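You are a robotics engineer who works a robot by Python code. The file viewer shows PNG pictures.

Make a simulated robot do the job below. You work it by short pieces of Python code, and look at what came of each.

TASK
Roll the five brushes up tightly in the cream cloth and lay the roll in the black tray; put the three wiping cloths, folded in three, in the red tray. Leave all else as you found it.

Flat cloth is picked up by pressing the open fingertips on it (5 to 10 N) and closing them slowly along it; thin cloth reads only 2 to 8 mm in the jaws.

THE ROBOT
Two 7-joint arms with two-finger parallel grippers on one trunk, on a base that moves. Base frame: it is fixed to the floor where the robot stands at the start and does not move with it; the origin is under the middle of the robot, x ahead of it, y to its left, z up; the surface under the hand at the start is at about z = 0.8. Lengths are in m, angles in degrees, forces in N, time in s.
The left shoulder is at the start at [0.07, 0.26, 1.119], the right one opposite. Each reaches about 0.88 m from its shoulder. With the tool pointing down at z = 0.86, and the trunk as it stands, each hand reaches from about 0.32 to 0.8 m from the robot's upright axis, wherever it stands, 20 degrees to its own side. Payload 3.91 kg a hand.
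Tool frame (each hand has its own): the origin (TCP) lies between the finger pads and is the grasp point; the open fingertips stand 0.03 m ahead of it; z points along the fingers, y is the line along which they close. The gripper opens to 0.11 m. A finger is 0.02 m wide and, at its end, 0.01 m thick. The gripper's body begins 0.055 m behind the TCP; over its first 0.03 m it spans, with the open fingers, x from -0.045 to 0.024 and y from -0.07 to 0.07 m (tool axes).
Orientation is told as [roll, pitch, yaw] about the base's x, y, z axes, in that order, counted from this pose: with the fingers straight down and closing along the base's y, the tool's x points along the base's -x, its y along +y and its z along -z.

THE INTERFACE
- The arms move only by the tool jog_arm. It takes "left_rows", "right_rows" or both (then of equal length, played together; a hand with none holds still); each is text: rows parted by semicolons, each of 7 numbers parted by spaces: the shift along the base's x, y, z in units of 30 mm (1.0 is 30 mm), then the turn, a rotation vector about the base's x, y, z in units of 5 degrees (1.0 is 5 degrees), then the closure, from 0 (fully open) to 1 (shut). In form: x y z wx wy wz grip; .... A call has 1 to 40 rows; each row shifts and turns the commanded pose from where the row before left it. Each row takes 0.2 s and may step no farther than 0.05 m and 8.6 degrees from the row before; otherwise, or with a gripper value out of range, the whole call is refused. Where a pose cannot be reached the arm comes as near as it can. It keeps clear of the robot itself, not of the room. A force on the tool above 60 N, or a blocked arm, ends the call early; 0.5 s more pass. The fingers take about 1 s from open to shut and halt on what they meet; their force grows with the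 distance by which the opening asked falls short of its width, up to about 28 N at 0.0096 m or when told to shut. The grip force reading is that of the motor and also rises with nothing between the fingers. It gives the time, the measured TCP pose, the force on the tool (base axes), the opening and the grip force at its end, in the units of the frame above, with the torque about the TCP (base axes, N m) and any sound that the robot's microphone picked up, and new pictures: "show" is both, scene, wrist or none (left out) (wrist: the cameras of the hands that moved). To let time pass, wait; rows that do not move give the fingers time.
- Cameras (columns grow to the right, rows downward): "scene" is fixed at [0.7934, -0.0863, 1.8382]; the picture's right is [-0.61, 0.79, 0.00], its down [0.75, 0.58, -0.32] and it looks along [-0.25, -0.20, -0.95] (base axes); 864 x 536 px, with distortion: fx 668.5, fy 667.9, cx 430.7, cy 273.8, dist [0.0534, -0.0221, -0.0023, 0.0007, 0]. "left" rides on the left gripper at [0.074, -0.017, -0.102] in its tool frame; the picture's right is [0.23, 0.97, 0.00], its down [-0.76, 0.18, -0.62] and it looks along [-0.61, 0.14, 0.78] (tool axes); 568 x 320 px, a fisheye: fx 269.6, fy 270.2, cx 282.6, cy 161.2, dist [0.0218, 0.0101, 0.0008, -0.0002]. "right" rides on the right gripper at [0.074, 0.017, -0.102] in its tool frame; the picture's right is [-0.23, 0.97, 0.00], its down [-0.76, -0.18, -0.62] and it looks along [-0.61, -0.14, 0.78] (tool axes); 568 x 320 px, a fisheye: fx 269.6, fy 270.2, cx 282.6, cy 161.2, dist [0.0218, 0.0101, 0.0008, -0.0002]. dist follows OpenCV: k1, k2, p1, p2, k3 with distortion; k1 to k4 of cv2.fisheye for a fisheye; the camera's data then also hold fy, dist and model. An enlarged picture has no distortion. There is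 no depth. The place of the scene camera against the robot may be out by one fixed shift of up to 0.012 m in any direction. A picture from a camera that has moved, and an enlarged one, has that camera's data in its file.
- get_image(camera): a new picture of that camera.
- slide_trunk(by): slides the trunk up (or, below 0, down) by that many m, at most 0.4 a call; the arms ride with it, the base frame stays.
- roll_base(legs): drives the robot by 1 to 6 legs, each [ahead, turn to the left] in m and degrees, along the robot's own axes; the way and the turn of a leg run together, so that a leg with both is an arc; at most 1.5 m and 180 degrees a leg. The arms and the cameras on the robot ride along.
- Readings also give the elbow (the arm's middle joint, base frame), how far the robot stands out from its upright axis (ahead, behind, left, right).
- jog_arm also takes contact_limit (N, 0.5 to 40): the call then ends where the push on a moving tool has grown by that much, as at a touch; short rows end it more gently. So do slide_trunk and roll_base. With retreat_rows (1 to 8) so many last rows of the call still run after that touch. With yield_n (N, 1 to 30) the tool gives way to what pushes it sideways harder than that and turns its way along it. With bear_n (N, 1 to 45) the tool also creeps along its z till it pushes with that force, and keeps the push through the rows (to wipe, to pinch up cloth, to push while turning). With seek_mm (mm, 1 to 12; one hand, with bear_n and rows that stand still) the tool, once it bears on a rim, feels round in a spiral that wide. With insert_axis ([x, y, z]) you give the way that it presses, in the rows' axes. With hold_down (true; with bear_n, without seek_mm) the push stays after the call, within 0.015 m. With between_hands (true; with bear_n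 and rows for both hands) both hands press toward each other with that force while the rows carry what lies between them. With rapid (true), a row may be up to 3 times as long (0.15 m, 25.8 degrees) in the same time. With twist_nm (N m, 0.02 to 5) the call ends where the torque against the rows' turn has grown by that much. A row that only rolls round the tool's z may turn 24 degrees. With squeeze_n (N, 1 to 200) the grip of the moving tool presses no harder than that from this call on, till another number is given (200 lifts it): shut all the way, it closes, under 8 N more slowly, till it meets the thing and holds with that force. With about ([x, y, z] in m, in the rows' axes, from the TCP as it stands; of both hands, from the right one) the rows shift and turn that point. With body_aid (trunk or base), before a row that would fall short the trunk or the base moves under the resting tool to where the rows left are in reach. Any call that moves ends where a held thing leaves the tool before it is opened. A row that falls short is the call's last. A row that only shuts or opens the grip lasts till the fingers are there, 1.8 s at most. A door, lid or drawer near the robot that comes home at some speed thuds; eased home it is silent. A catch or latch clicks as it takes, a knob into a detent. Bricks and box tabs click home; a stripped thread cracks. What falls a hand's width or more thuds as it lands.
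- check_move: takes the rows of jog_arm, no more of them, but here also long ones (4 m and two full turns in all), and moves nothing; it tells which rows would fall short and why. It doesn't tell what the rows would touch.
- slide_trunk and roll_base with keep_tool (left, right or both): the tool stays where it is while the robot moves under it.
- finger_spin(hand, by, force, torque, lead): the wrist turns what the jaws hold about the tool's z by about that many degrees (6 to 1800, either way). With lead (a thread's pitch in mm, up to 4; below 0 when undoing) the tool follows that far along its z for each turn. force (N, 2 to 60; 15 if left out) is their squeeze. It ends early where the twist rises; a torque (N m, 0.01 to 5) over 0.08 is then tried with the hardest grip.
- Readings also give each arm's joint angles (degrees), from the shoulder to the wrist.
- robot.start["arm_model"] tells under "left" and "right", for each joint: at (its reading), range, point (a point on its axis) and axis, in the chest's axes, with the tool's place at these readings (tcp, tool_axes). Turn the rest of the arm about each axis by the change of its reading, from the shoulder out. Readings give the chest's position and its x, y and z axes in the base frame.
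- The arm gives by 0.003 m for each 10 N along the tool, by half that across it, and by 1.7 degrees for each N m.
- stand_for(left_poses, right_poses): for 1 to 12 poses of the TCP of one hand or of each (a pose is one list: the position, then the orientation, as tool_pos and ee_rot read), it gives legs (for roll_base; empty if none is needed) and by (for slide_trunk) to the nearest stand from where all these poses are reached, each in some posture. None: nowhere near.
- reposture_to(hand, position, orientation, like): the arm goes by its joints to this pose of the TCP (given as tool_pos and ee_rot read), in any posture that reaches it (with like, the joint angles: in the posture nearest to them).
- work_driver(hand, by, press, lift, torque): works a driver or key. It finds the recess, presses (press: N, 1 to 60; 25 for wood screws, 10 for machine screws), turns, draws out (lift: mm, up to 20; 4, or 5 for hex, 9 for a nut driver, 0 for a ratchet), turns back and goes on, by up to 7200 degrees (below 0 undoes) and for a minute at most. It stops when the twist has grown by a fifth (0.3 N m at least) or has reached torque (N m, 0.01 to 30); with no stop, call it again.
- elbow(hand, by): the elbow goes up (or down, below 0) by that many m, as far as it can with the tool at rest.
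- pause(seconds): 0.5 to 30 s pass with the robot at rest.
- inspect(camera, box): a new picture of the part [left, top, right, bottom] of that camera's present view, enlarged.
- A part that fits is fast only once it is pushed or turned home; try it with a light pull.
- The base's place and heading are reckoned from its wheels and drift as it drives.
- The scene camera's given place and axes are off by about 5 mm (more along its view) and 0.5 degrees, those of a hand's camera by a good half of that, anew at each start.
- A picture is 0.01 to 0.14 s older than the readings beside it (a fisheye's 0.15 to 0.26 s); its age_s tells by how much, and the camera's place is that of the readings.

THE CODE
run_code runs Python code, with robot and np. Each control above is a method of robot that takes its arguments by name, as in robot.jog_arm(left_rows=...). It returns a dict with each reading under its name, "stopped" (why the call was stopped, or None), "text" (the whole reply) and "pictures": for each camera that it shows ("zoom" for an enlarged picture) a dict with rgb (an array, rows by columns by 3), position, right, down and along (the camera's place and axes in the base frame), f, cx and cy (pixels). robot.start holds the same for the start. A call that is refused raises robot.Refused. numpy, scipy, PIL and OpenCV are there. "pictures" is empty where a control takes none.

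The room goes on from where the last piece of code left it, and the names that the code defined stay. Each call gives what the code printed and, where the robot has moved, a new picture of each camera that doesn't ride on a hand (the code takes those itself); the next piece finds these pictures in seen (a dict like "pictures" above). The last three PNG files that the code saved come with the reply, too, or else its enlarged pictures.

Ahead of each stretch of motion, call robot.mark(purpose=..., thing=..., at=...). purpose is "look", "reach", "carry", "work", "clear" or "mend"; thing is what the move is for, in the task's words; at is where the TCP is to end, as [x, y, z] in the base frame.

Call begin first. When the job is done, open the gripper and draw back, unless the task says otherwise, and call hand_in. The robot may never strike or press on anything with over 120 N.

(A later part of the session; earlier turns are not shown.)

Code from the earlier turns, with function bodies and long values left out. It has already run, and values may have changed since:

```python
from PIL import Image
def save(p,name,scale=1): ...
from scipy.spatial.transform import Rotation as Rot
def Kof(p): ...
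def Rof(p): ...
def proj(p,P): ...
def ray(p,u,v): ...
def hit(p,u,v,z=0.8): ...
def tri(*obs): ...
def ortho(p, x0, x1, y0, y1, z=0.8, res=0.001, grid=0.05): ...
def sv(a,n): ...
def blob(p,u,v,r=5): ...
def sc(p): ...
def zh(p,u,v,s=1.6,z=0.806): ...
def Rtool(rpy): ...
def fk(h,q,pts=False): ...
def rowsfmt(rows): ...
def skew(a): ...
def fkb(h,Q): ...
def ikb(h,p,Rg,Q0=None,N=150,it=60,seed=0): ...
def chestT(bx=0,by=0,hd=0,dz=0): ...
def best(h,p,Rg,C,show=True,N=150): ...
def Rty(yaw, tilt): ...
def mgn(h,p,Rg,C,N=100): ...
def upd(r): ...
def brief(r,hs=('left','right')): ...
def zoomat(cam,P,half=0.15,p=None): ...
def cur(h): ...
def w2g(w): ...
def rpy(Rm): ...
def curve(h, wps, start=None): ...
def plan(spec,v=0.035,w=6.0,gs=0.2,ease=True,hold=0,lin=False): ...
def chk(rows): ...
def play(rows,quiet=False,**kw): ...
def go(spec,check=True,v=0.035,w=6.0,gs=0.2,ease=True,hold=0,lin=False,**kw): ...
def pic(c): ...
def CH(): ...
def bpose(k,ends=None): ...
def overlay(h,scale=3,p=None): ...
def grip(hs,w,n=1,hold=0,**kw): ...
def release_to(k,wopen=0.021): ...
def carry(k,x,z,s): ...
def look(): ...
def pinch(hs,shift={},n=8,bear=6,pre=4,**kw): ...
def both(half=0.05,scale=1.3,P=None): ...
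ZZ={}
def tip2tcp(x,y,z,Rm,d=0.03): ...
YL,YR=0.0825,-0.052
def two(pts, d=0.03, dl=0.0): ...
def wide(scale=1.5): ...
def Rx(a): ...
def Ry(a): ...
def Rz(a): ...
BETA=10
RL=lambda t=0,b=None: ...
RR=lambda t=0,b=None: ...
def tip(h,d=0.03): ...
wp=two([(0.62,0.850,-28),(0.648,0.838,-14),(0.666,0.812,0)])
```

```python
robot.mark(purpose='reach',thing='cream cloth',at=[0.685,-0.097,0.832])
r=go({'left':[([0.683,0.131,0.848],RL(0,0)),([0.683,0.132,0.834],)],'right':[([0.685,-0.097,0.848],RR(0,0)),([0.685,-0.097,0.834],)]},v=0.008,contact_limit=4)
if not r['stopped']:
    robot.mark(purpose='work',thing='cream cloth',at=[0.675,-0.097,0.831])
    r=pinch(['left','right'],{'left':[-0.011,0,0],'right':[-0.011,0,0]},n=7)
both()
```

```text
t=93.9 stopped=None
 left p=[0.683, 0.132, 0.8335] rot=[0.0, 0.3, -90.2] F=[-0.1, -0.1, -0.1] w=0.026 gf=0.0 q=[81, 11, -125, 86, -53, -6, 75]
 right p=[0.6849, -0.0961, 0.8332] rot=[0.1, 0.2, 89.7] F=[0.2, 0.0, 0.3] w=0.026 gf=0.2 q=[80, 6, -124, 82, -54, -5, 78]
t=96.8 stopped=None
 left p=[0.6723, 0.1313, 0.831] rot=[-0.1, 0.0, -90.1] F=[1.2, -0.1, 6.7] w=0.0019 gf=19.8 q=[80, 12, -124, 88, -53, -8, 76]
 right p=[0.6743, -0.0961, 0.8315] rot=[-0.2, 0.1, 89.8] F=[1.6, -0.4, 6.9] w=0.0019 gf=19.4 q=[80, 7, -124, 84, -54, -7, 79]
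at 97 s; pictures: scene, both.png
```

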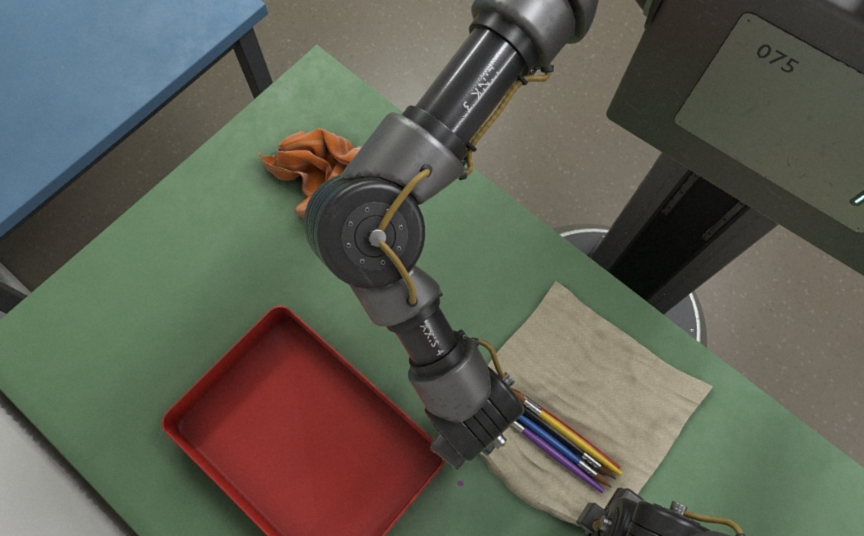

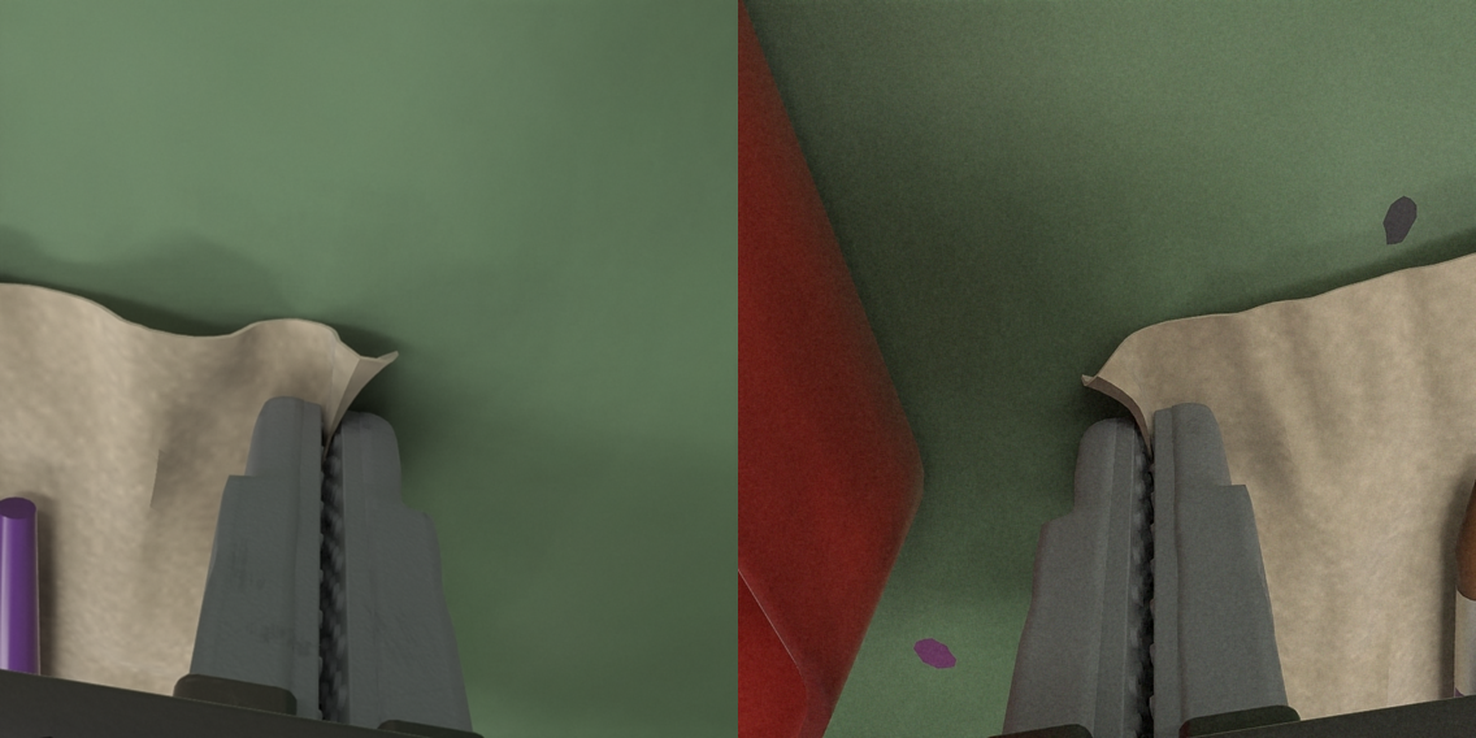

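```python
def manifold(h,p,Rg,C=None,N=400):
    C=C or CH();Q,mg,P=ikb(h,C[1].T@(np.array(p)-C[0]),C[1].T@Rg,N=N)
    if len(Q)==0: return []
    S=P[:,1];W=P[:,5];E=P[:,3];u=W-S;u/=np.linalg.norm(u,axis=1)[:,None]
    e=(E-S)-((E-S)*u).sum(1)[:,None]*u;dn=np.array([0,0,-1.])-u*(-u[:,2:3]);dn/=np.linalg.norm(dn,axis=1)[:,None]
    sw=np.degrees(np.arctan2((np.cross(dn,e)*u).sum(1),(dn*e).sum(1)))*(1 if h=='left' else -1)
    o=np.argsort(sw);Ew=E@C[1].T+C[0];out=[];last=-999
    for i in o:
        if sw[i]-last>14 and Q[i,1]<90: out.append((int(sw[i]),int(mg[i]),Q[i].round().astype(int).tolist(),Ew[i].round(2).tolist()));last=sw[i]
    return out
for x in(0.6,):
  for t in(30,0,-25,-50):
    print('x',x,'tilt',t)
    for m in manifold('left',tip2tcp(x,0.07,0.82,RL(t),0.018),RL(t)): print('   ',m)
```

```text
x 0.6 tilt 30
    (100, 0, [61, 9, -88, 64, -84, 6, 55], [0.59, 0.29, 1.14])
    (116, 16, [70, 8, -109, 70, -68, 20, 65], [0.61, 0.29, 1.18])
    (131, 19, [78, 5, -128, 75, -48, 29, 76], [0.63, 0.27, 1.23])
    (145, 1, [85, 0, -146, 79, -26, 35, 89], [0.64, 0.24, 1.26])
x 0.6 tilt 0
    (-28, 0, [3, -23, 6, 102, -45, -109, -52], [0.31, 0.12, 0.97])
    (-13, 8, [2, -11, -15, 104, -2, -107, -72], [0.31, 0.18, 0.95])
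    (1, 6, [8, -2, -34, 103, 38, -108, -92], [0.34, 0.23, 0.95])
    (16, 0, [18, 5, -52, 99, 72, -114, -107], [0.39, 0.27, 0.96])
    (77, 0, [50, 18, -76, 97, -83, -35, 69], [0.55, 0.35, 1.09])
    (92, 13, [60, 19, -92, 99, -71, -28, 73], [0.58, 0.35, 1.13])
    (107, 26, [70, 16, -109, 101, -58, -22, 79], [0.61, 0.34, 1.18])
    (122, 22, [79, 12, -125, 102, -45, -17, 85], [0.63, 0.31, 1.23])
    (136, 7, [87, 5, -140, 103, -31, -14, 91], [0.64, 0.27, 1.28])
x 0.6 tilt -25
    (-37, 0, [-7, -23, -21, 110, 72, -69, -154], [0.25, 0.1, 0.98])
    (-12, 9, [-2, -7, -38, 110, 75, -76, -133], [0.27, 0.19, 0.95])
    (2, 22, [1, 3, -47, 111, 61, -80, -107], [0.29, 0.26, 0.94])
    (16, 30, [3, 12, -36, 113, -31, -82, -23], [0.31, 0.32, 0.95])
    (30, 13, [14, 14, -40, 111, -70, -79, 22], [0.37, 0.33, 0.96])
    (47, 8, [24, 18, -54, 110, -75, -74, 42], [0.43, 0.36, 0.99])
    (62, 11, [35, 21, -70, 110, -72, -69, 55], [0.48, 0.37, 1.03])
    (76, 16, [45, 22, -85, 111, -67, -65, 64], [0.52, 0.37, 1.07])
    (91, 23, [56, 20, -101, 111, -61, -61, 74], [0.56, 0.36, 1.11])
    (110, 27, [69, 14, -120, 112, -51, -57, 85], [0.6, 0.32, 1.17])
    (124, 14, [77, 7, -133, 113, -43, -54, 93], [0.62, 0.28, 1.21])
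    (138, 2, [83, -1, -145, 113, -35, -52, 101], [0.63, 0.23, 1.25])
x 0.6 tilt -50
    (-48, 0, [-26, -23, -9, 112, 6, -39, -114], [0.14, 0.11, 1.0])
    (-31, 12, [-23, -11, -22, 112, 19, -40, -106], [0.14, 0.18, 0.97])
    (-17, 22, [-18, -1, -35, 112, 30, -41, -98], [0.17, 0.24, 0.95])
    (-3, 30, [-11, 7, -47, 111, 41, -44, -92], [0.21, 0.29, 0.94])
    (11, 32, [-3, 14, -61, 110, 51, -47, -85], [0.26, 0.33, 0.95])
    (27, 21, [8, 19, -78, 109, 63, -51, -77], [0.32, 0.36, 0.96])
    (45, 9, [21, 21, -98, 108, 75, -57, -70], [0.39, 0.36, 0.98])
    (108, 0, [57, 6, -122, 107, -84, -92, 116], [0.57, 0.27, 1.1])
at 97 s; pictures: none, as the robot has not moved
```

```python
BETA=0;YL,YR=0.1325,-0.097
robot.mark(purpose='work',thing='cream cloth',at=[0.57,-0.097,0.86])
go(two([(0.668,0.822,-3),(0.648,0.847,-12),(0.618,0.856,-22),(0.595,0.848,-28),(0.583,0.837,-30)]),v=0.014,w=5)
both(0.07);wide(1.5)
zs=zoomat('scene',[0.59,0.015,0.81],0.12);sv(ortho(zs,0.48,0.70,-0.15,0.18,z=0.815,res=0.0003,grid=0.02),'os.png')
```

```text
t=99.7 stopped=None
 left p=[0.5674, 0.1324, 0.8605] rot=[29.8, 0.3, -89.9] F=[-0.3, -0.3, 0.1] w=0.0019 gf=19.5 q=[79, -4, -140, 122, -78, -57, 139]
 right p=[0.5671, -0.0973, 0.86] rot=[-29.6, 0.0, 90.2] F=[0.3, -0.1, 0.3] w=0.0019 gf=19.1 q=[79, -9, -139, 119, -77, -54, 139]
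at 100 s; pictures: scene, both.png, wide.png, os.png
```

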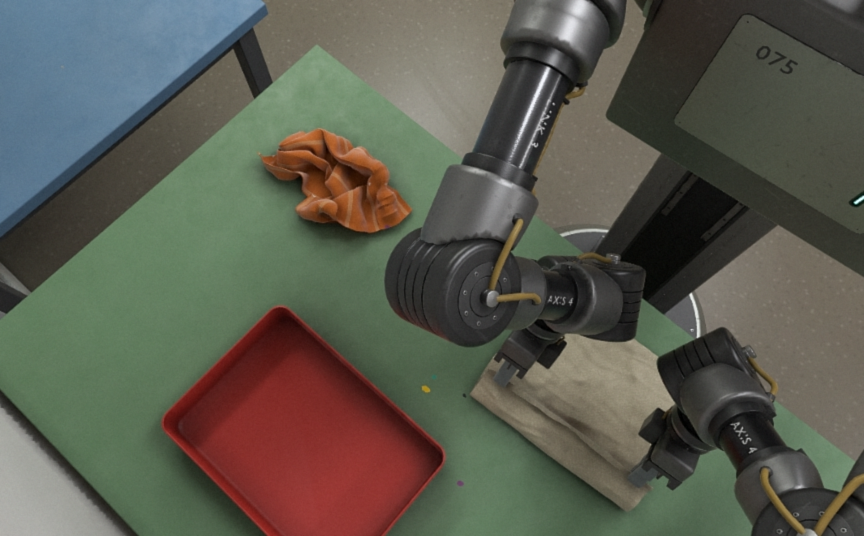

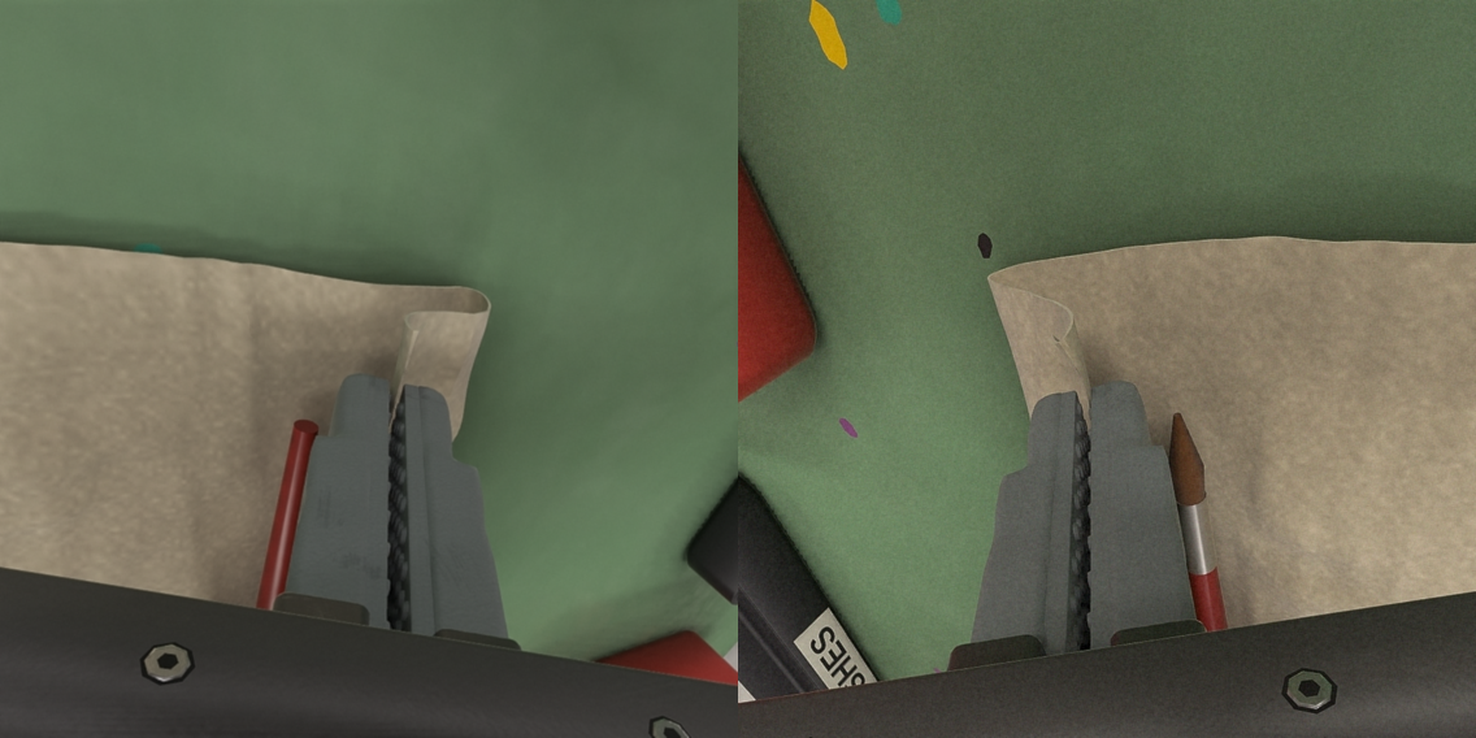

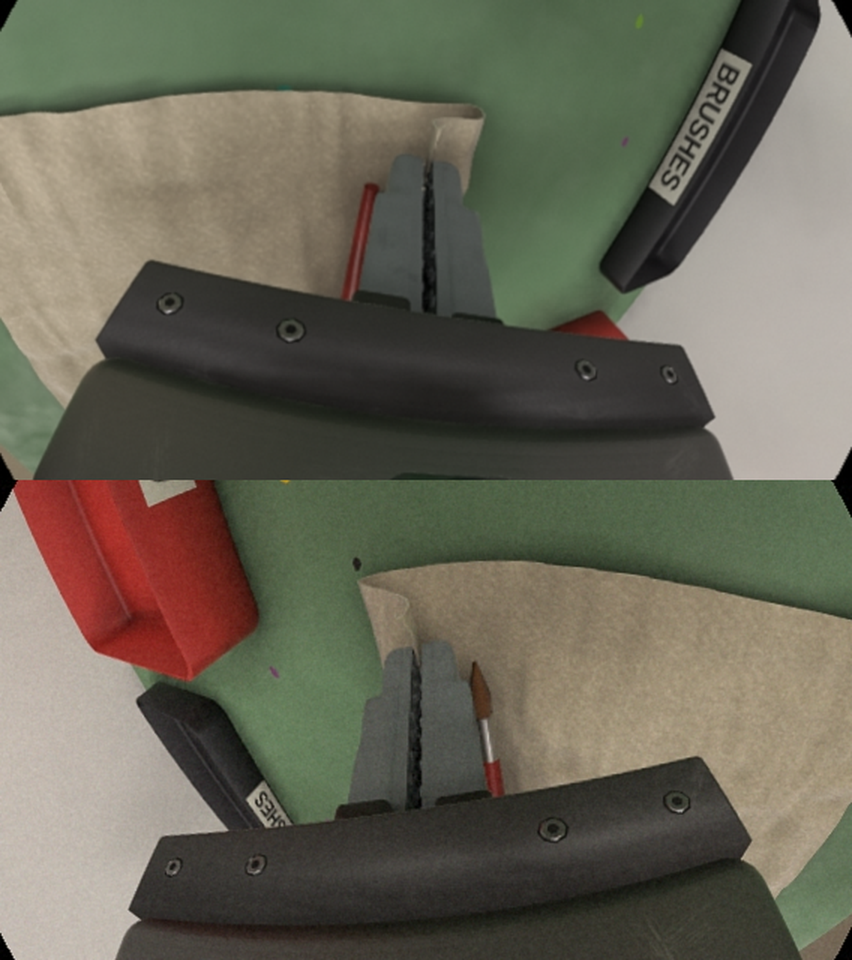

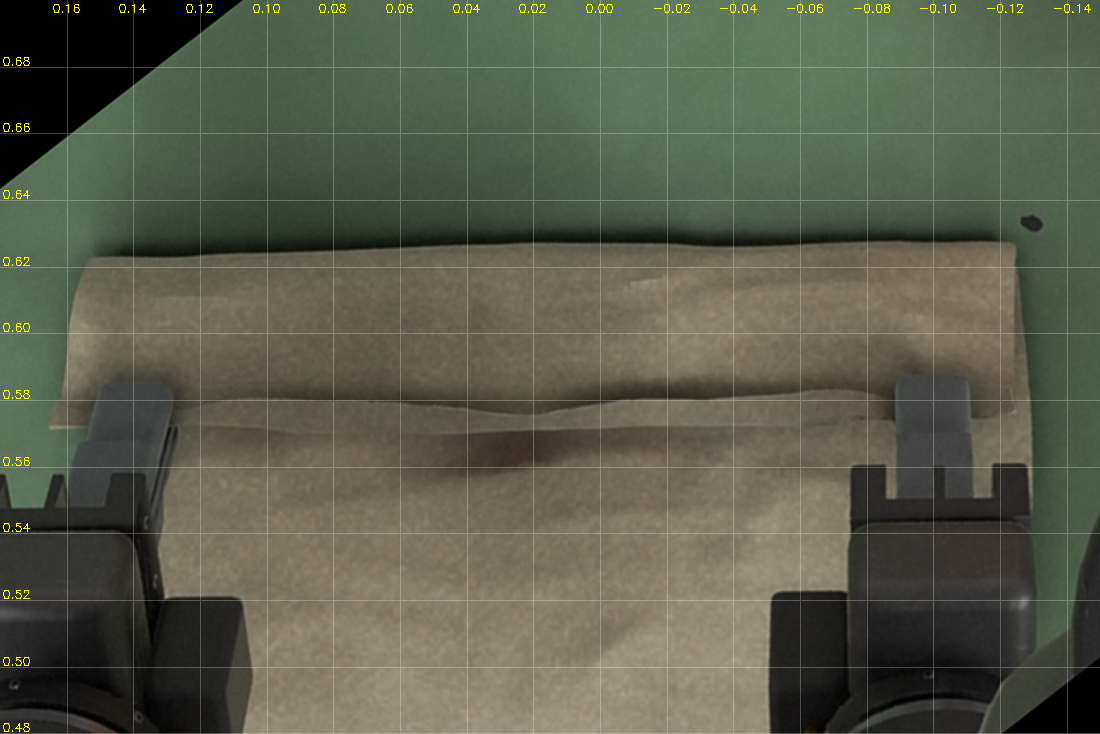

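```python
def zp_(h,u,v,z,scale=1.3,off=0): return hit(ZZ[h],(u-off+0.5)/scale-0.5,(v+0.5)/scale-0.5,z).round(4)
print('red',zp_('left',305,430,0.809),zp_('right',1178,413,0.809,off=738))
go(two([(0.572,0.831,-30),(0.565,0.821,-30)]),v=0.005,w=5)
both(0.07)
zs=zoomat('scene',[0.59,0.015,0.81],0.12);sv(ortho(zs,0.48,0.70,-0.15,0.18,z=0.815,res=0.0003,grid=0.02),'os.png')
```

```text
red [0.5763 0.1113 0.809 ] [ 0.5737 -0.0822  0.809 ]
t=102.2 stopped=None
 left p=[0.55, 0.1333, 0.8465] rot=[30.1, -0.1, -89.9] F=[-0.4, -0.4, -0.2] w=0.0019 gf=19.7 q=[75, -7, -143, 121, -82, -60, 146]
 right p=[0.5511, -0.0969, 0.8478] rot=[-30.2, 0.0, 89.8] F=[0.1, 0.4, 0.2] w=0.0019 gf=19.4 q=[76, -12, -141, 118, -81, -55, 146]
at 103 s; pictures: scene, both.png, os.png
```

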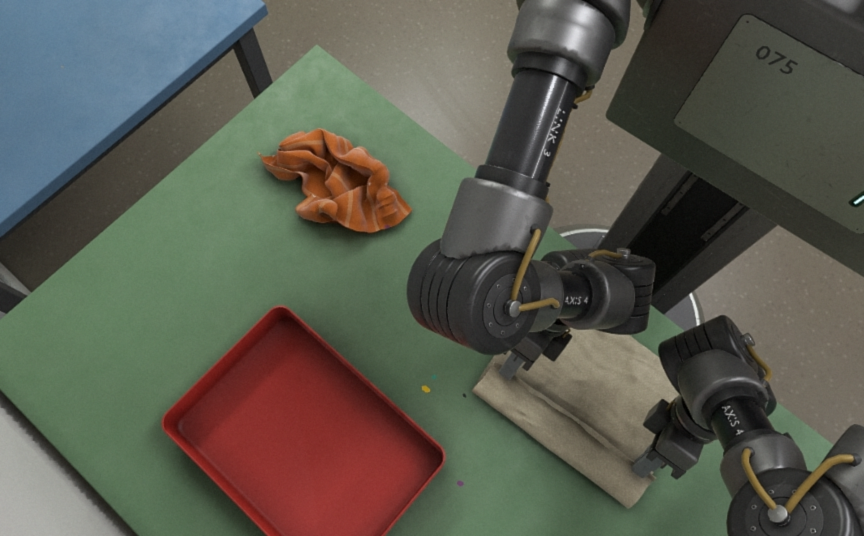

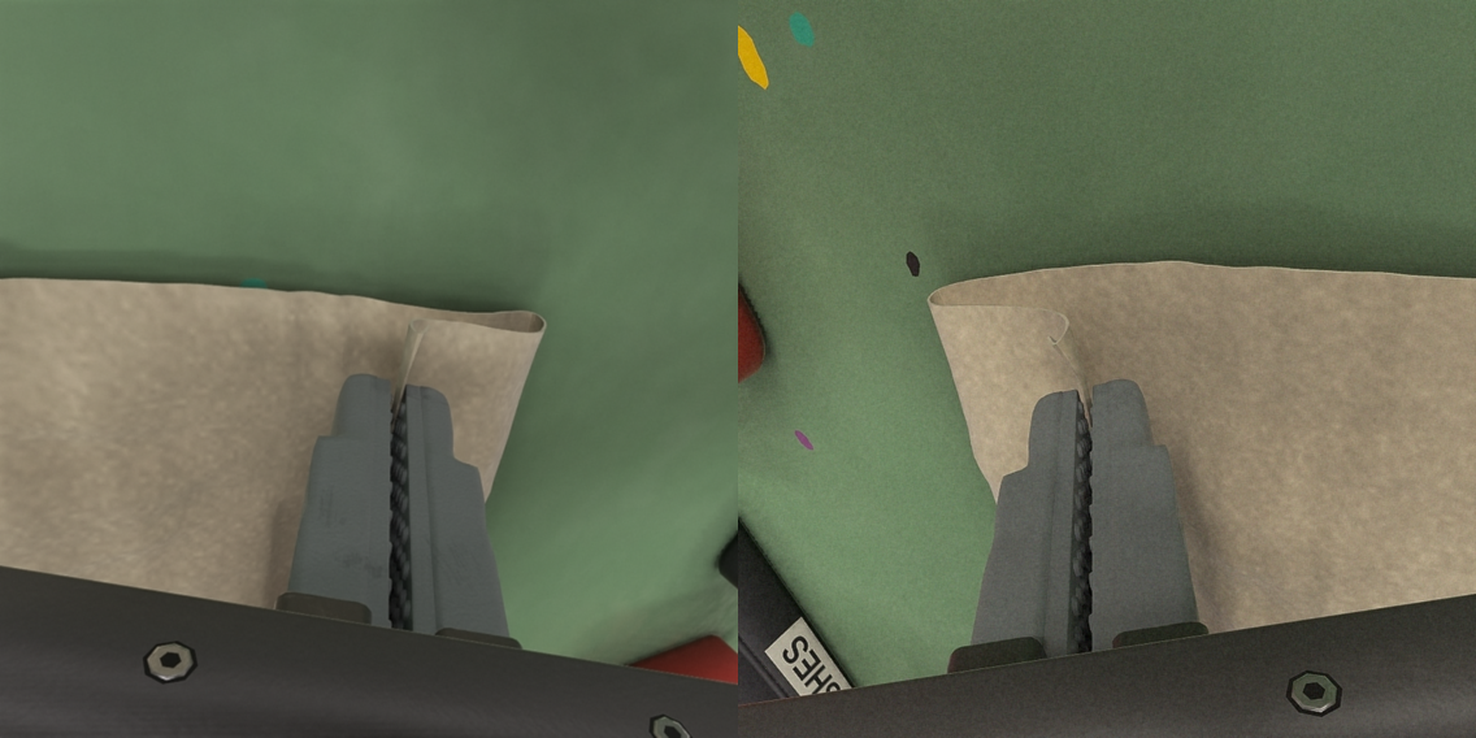

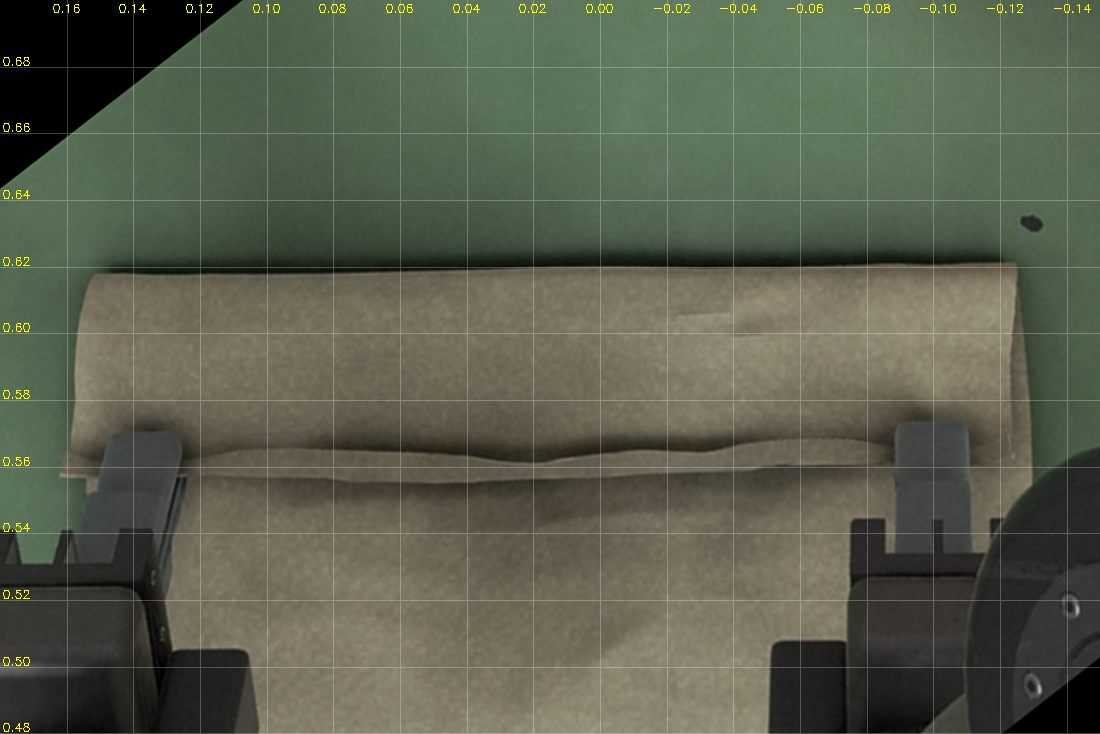

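```python
go(two([(0.557,0.813,-28)]),v=0.005,w=5)
robot.mark(purpose='clear',thing='cream cloth',at=[0.55,-0.097,0.88])
grip(['left','right'],0.012,quiet=True)
BETA=8
YL,YR=0.015+0.057,0.015-0.057
robot.mark(purpose='reach',thing='brushes in the cream cloth',at=[0.585,YR,0.835])
wl=[(tip2tcp(0.546,0.1325,0.834,RL(-27,0)),RL(-27,0)),(tip2tcp(0.562,0.11,0.858,RL(-15,4)),RL(-15,4),0.05),(tip2tcp(0.583,YL,0.85,RL(0)),RL(0),0.085)]
wr=[(tip2tcp(0.546,-0.097,0.834,RR(-27,0)),RR(-27,0)),(tip2tcp(0.562,-0.078,0.858,RR(-15,4)),RR(-15,4),0.05),(tip2tcp(0.583,YR,0.85,RR(0)),RR(0),0.085)]
go({'left':wl,'right':wr},v=0.02)
both(0.07);wide(1.5)
def top(x0=0.48,x1=0.68,z=0.815):
    zs=zoomat('scene',[(x0+x1)/2,0.015,0.81],0.12);sv(ortho(zs,x0,x1,-0.15,0.18,z=z,res=0.0003,grid=0.02),'os.png')
top()
```

```text
t=106.8 stopped=None
 left p=[0.5432, 0.1322, 0.8396] rot=[28.2, 0.0, -89.9] F=[-0.1, -0.1, 0.0] w=0.0019 gf=20.0 q=[75, -6, -142, 121, -79, -59, 141]
 right p=[0.5418, -0.0968, 0.8393] rot=[-27.9, 0.1, 90.0] F=[0.5, 0.1, 0.3] w=0.0019 gf=19.0 q=[75, -11, -140, 118, -78, -55, 142]
t=109.7 stopped=None
 left p=[0.5832, 0.0763, 0.8805] rot=[-0.2, -8.0, -90.3] F=[-0.1, -0.1, 0.0] w=0.0849 gf=0.0 q=[82, 13, -119, 110, -55, -18, 92]
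 right p=[0.583, -0.0458, 0.8799] rot=[-0.1, -8.2, 90.1] F=[0.2, -0.1, 0.1] w=0.0846 gf=0.0 q=[82, 8, -120, 108, -54, -17, 95]
at 110 s; pictures: scene, both.png, wide.png, os.png
```

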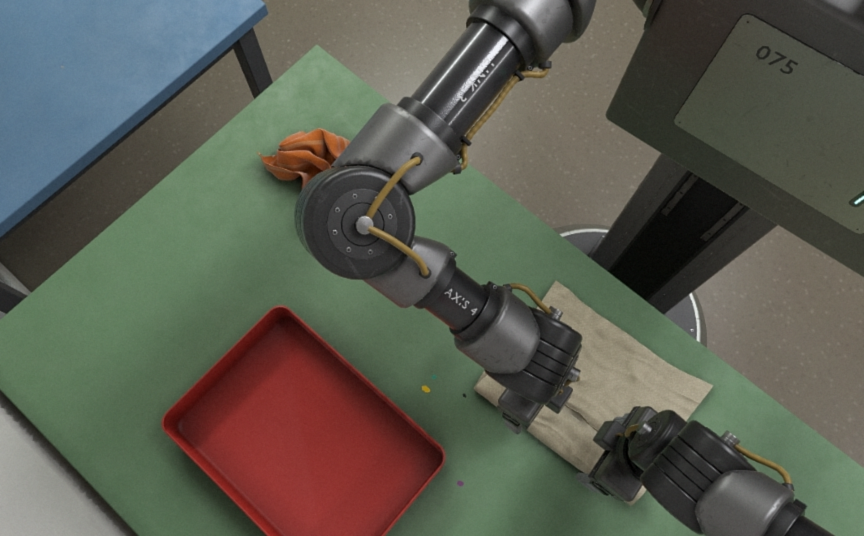

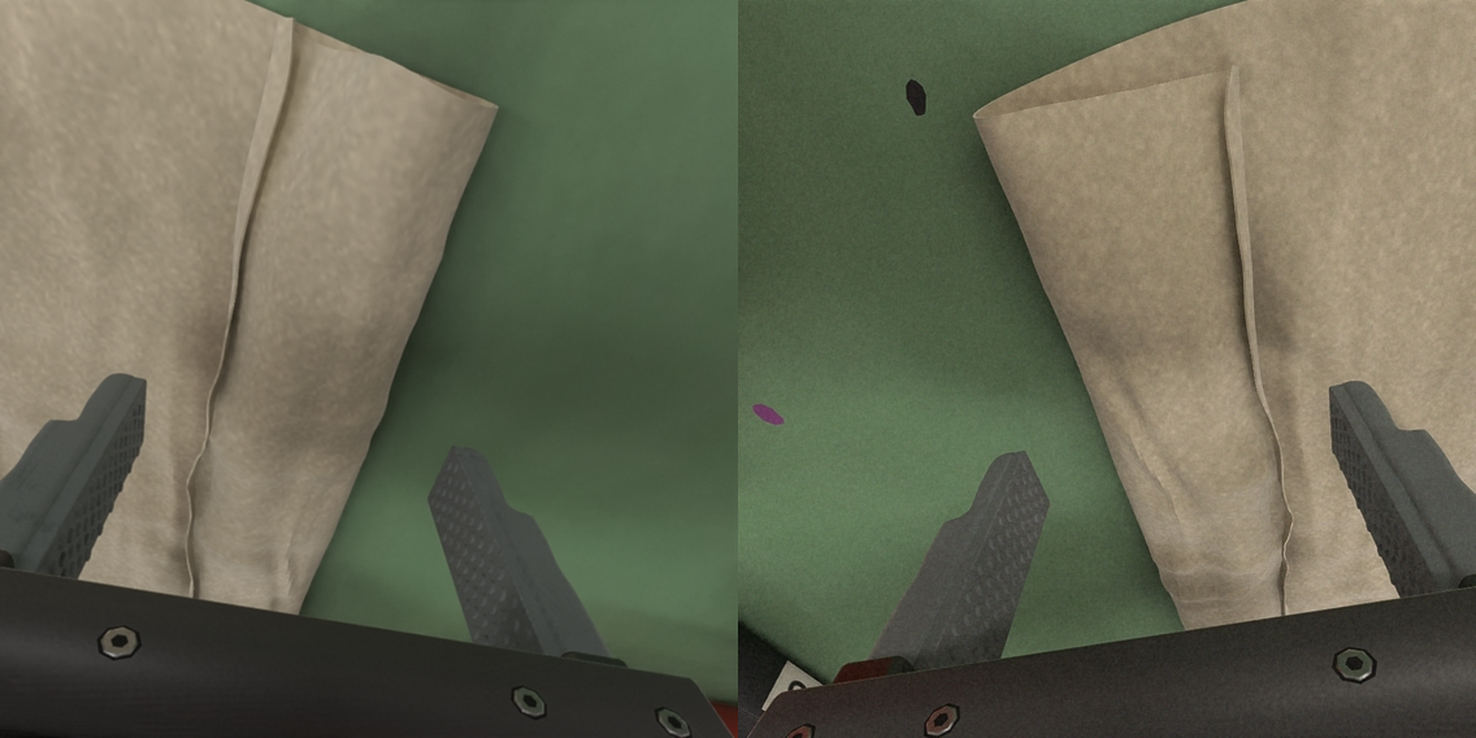

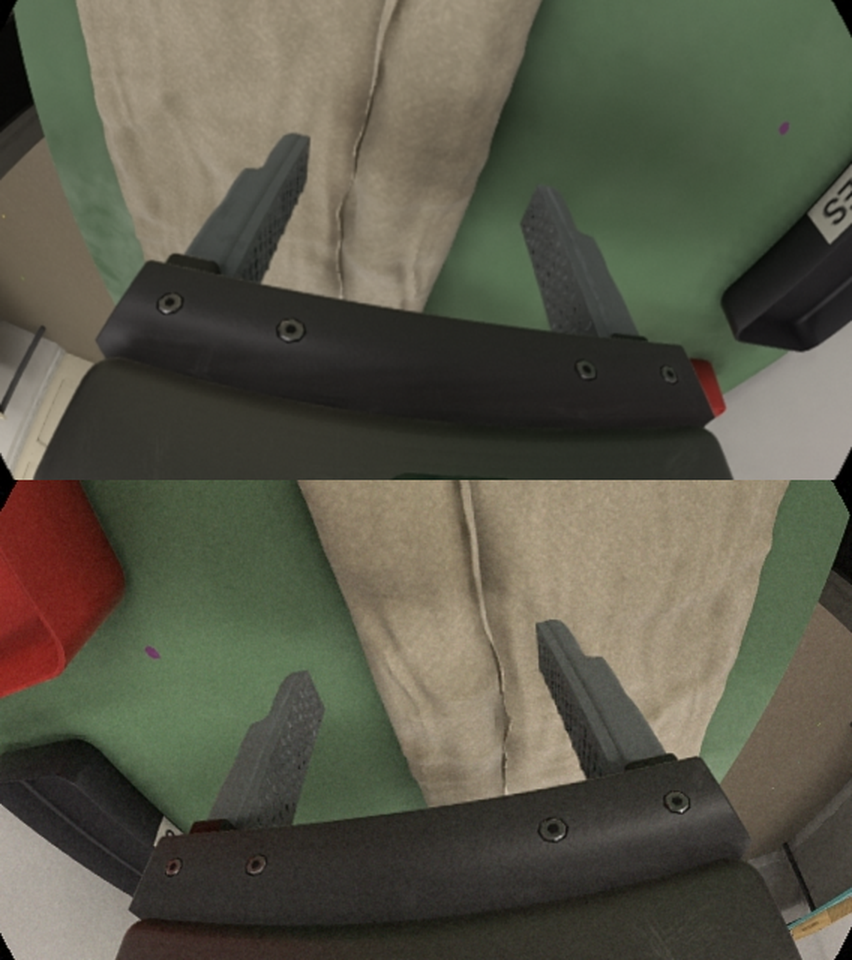

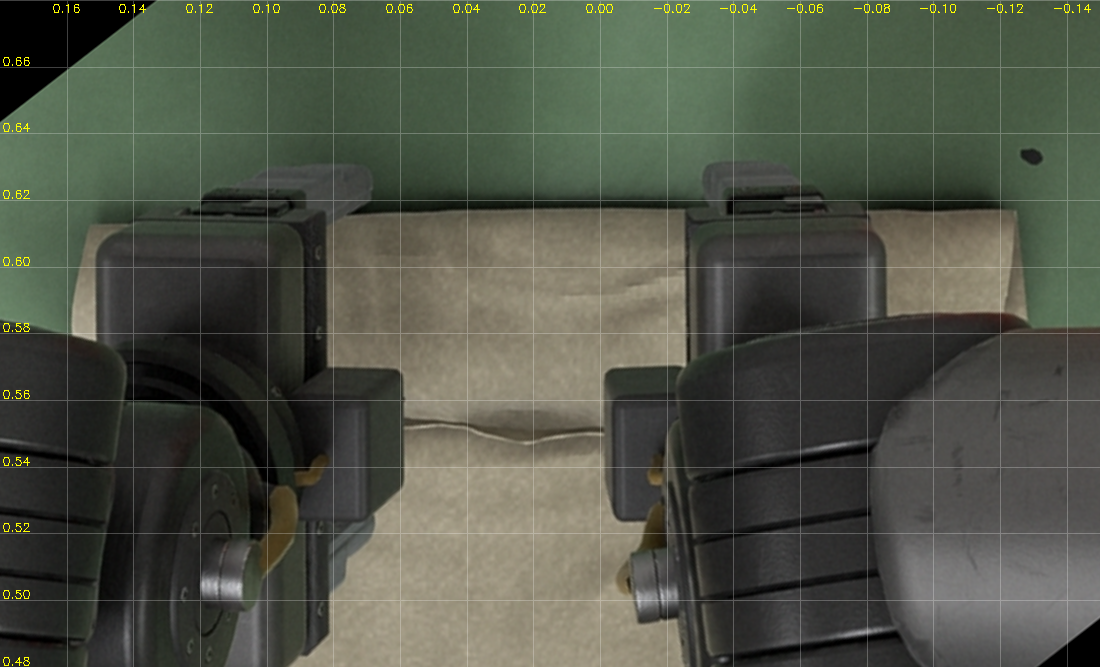

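```python
go(two([(0.583,0.8055,0,0.085)]),v=0.02)
robot.mark(purpose='work',thing='brushes in the cream cloth',at=[0.6,YR,0.838])
go(two([(0.583,0.8055,0,0.068),(0.587,0.8055,0,0.060),(0.593,0.808,0,0.048)]),v=0.003,gs=0.04,hold=2,squeeze_n=10,lin=True)
both(0.07);top()
```

```text
t=111.0 stopped=None
 left p=[0.5827, 0.0763, 0.8345] rot=[0.1, -8.3, -89.8] F=[0.0, 0.1, 0.0] w=0.0849 gf=0.1 q=[76, 13, -120, 104, -51, -21, 87]
 right p=[0.5832, -0.0465, 0.8344] rot=[-0.1, -8.2, 90.1] F=[0.2, -0.1, 0.2] w=0.0846 gf=0.0 q=[78, 7, -123, 102, -50, -19, 90]
t=115.2 stopped=None
 left p=[0.5926, 0.0762, 0.8375] rot=[0.0, -7.8, -90.2] F=[-0.1, -0.1, 0.0] w=0.0468 gf=0.1 q=[77, 12, -120, 103, -52, -19, 86]
 right p=[0.5934, -0.0465, 0.8385] rot=[0.4, -7.9, 89.8] F=[0.0, -0.2, 0.6] w=0.0462 gf=0.4 q=[78, 7, -122, 100, -50, -17, 89]
at 116 s; pictures: scene, both.png, os.png
```

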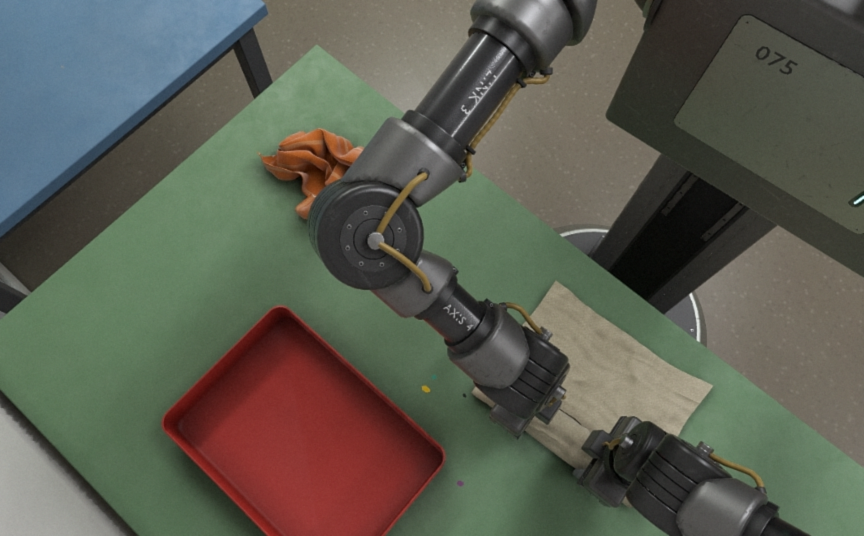

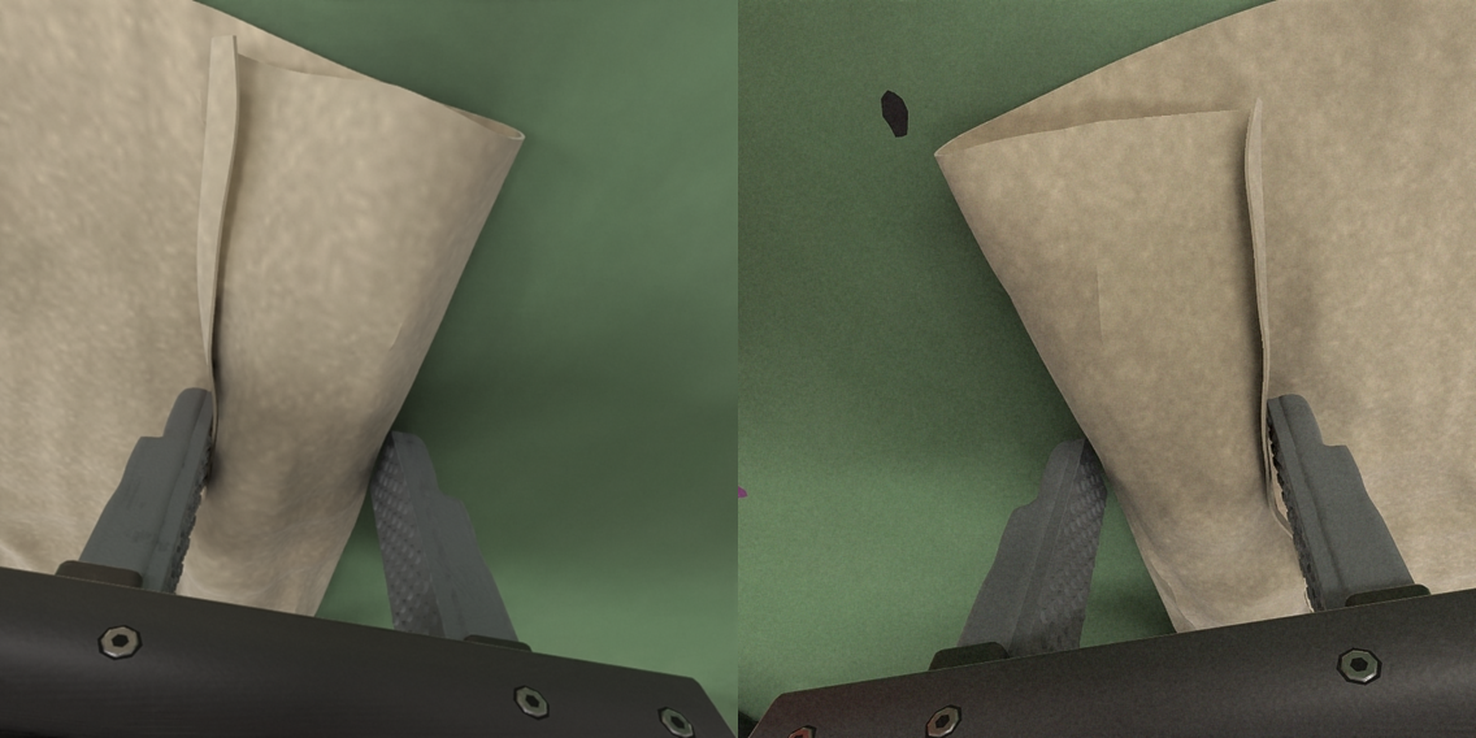

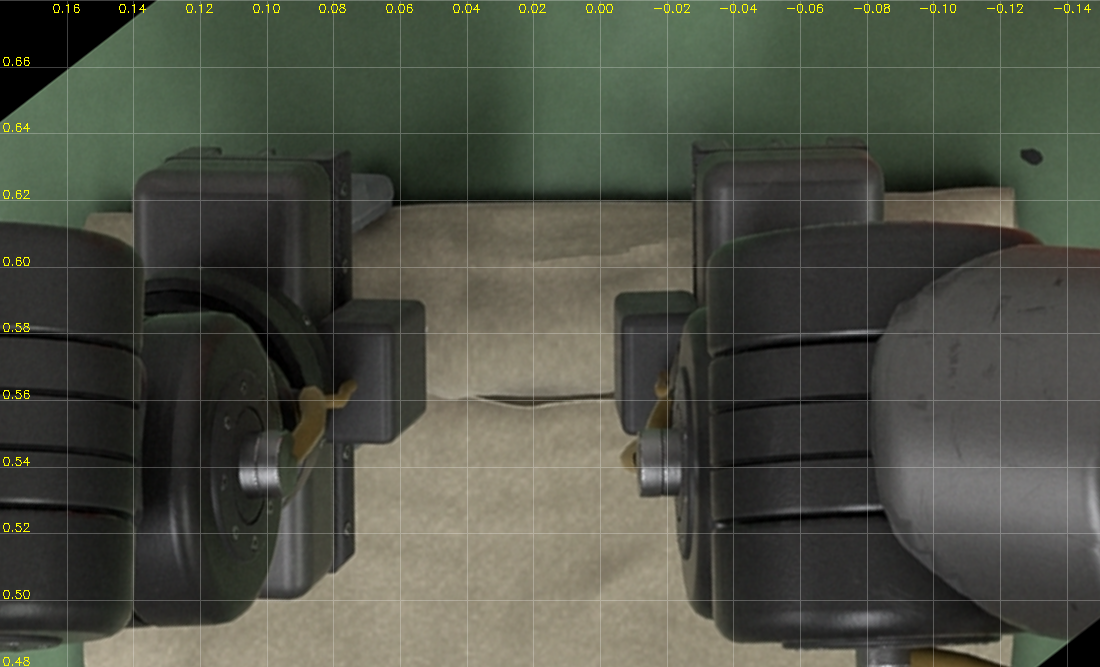

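```python
go(two([(0.595,0.806,0,0.040),(0.598,0.806,0,0.028)]),v=0.003,gs=0.03,hold=3,squeeze_n=10,lin=True)
both(0.07);top()
```

```text
t=132.1 stopped=None
 left p=[0.5989, 0.0761, 0.836] rot=[-0.1, -7.8, -90.1] F=[0.1, -0.1, -0.3] w=0.0276 gf=0.1 q=[77, 12, -120, 102, -52, -18, 85]
 right p=[0.5977, -0.0453, 0.8348] rot=[-0.3, -7.8, 89.8] F=[-0.1, 0.0, 0.1] w=0.0279 gf=0.2 q=[78, 7, -122, 99, -50, -17, 89]
at 132 s; pictures: scene, both.png, os.png
```

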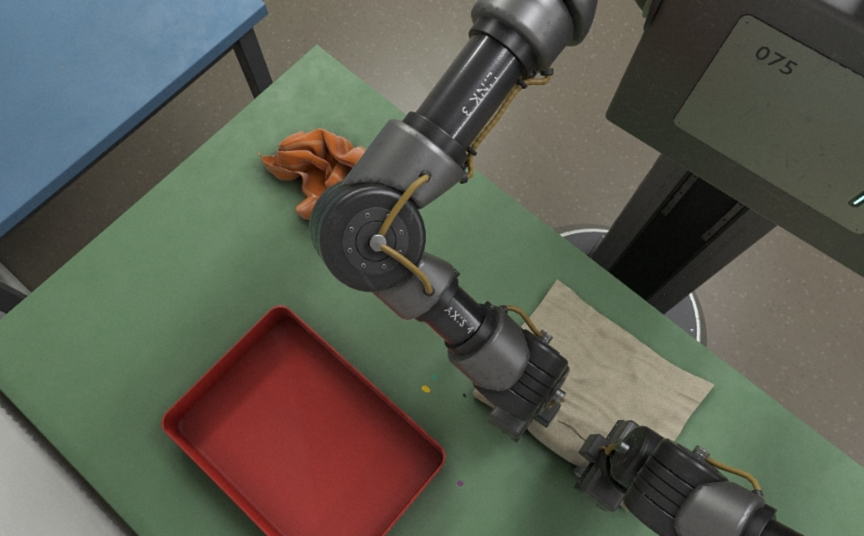

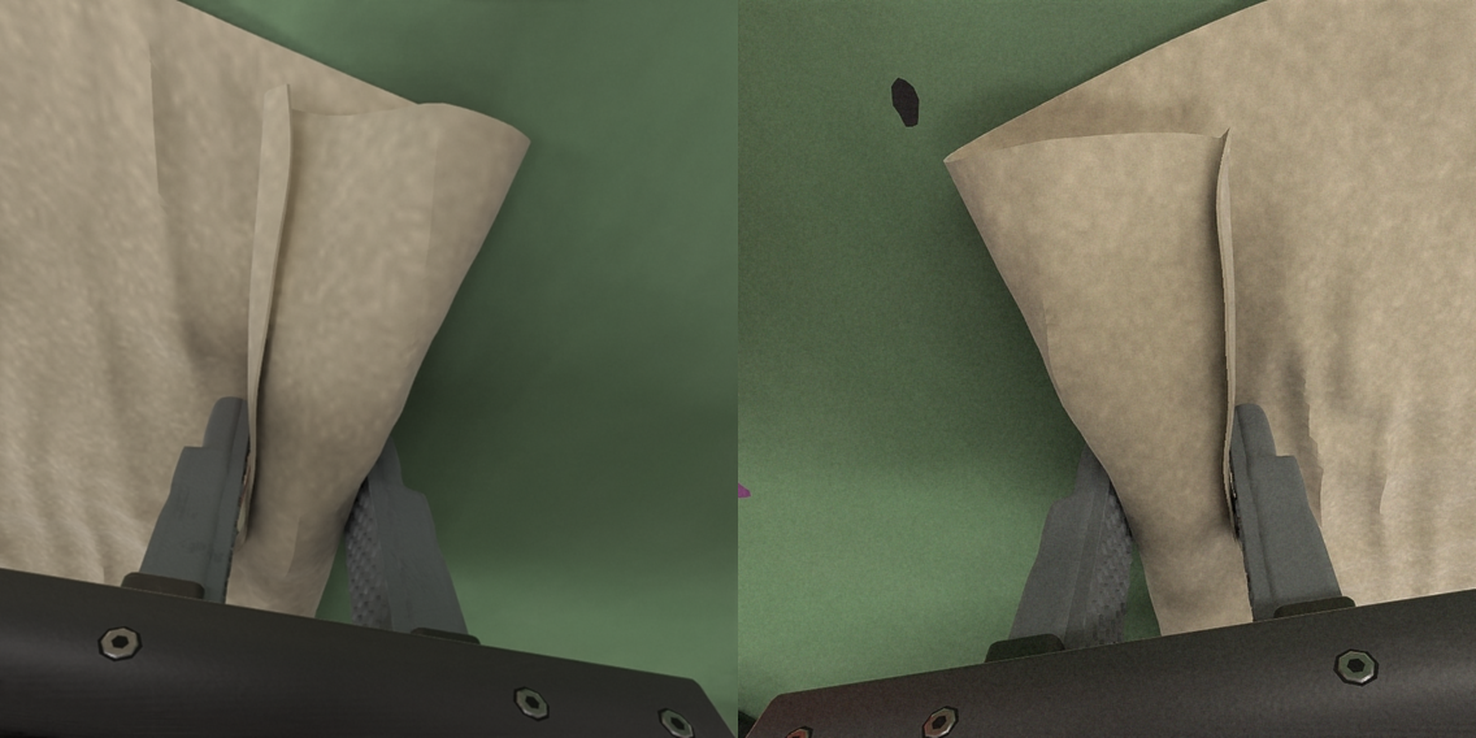

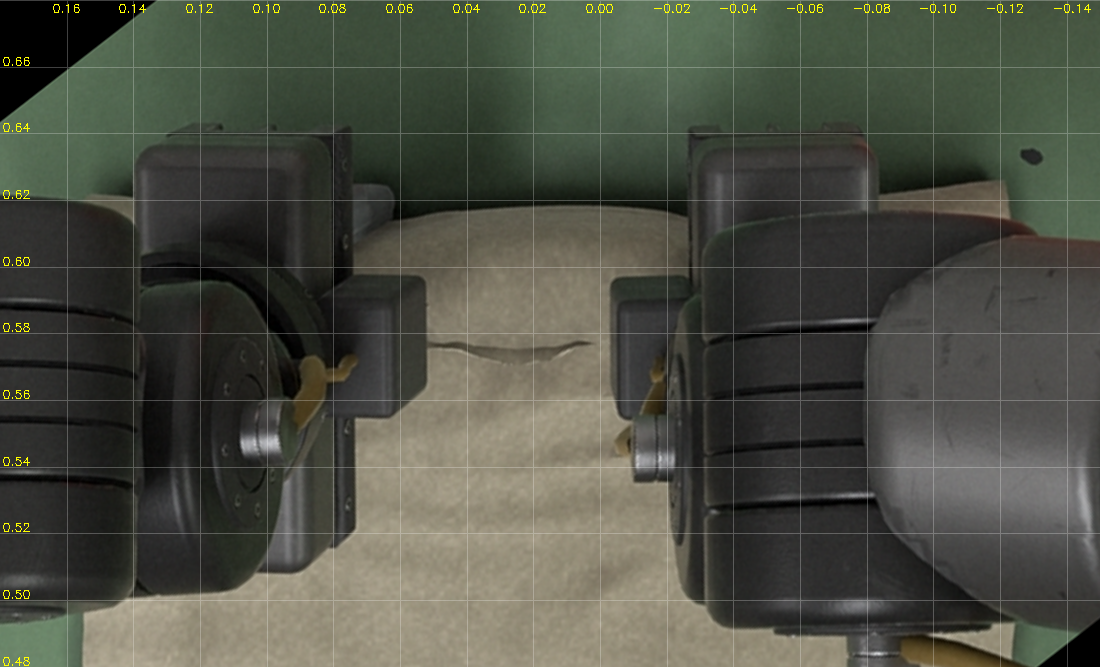

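```python
grip(['left','right'],0.019,squeeze_n=5)
both(0.06);top()
```

```text
t=133.5 stopped=None
 left p=[0.5988, 0.0757, 0.8358] rot=[-0.1, -7.8, -90.0] F=[0.4, 0.1, 0.2] w=0.0242 gf=5.7 q=[77, 12, -120, 101, -52, -18, 85]
 right p=[0.5979, -0.0455, 0.8355] rot=[-0.3, -7.7, 89.9] F=[-0.3, -0.2, 0.5] w=0.0242 gf=6.6 q=[78, 7, -122, 99, -50, -17, 89]
at 134 s; pictures: scene, both.png, os.png
```

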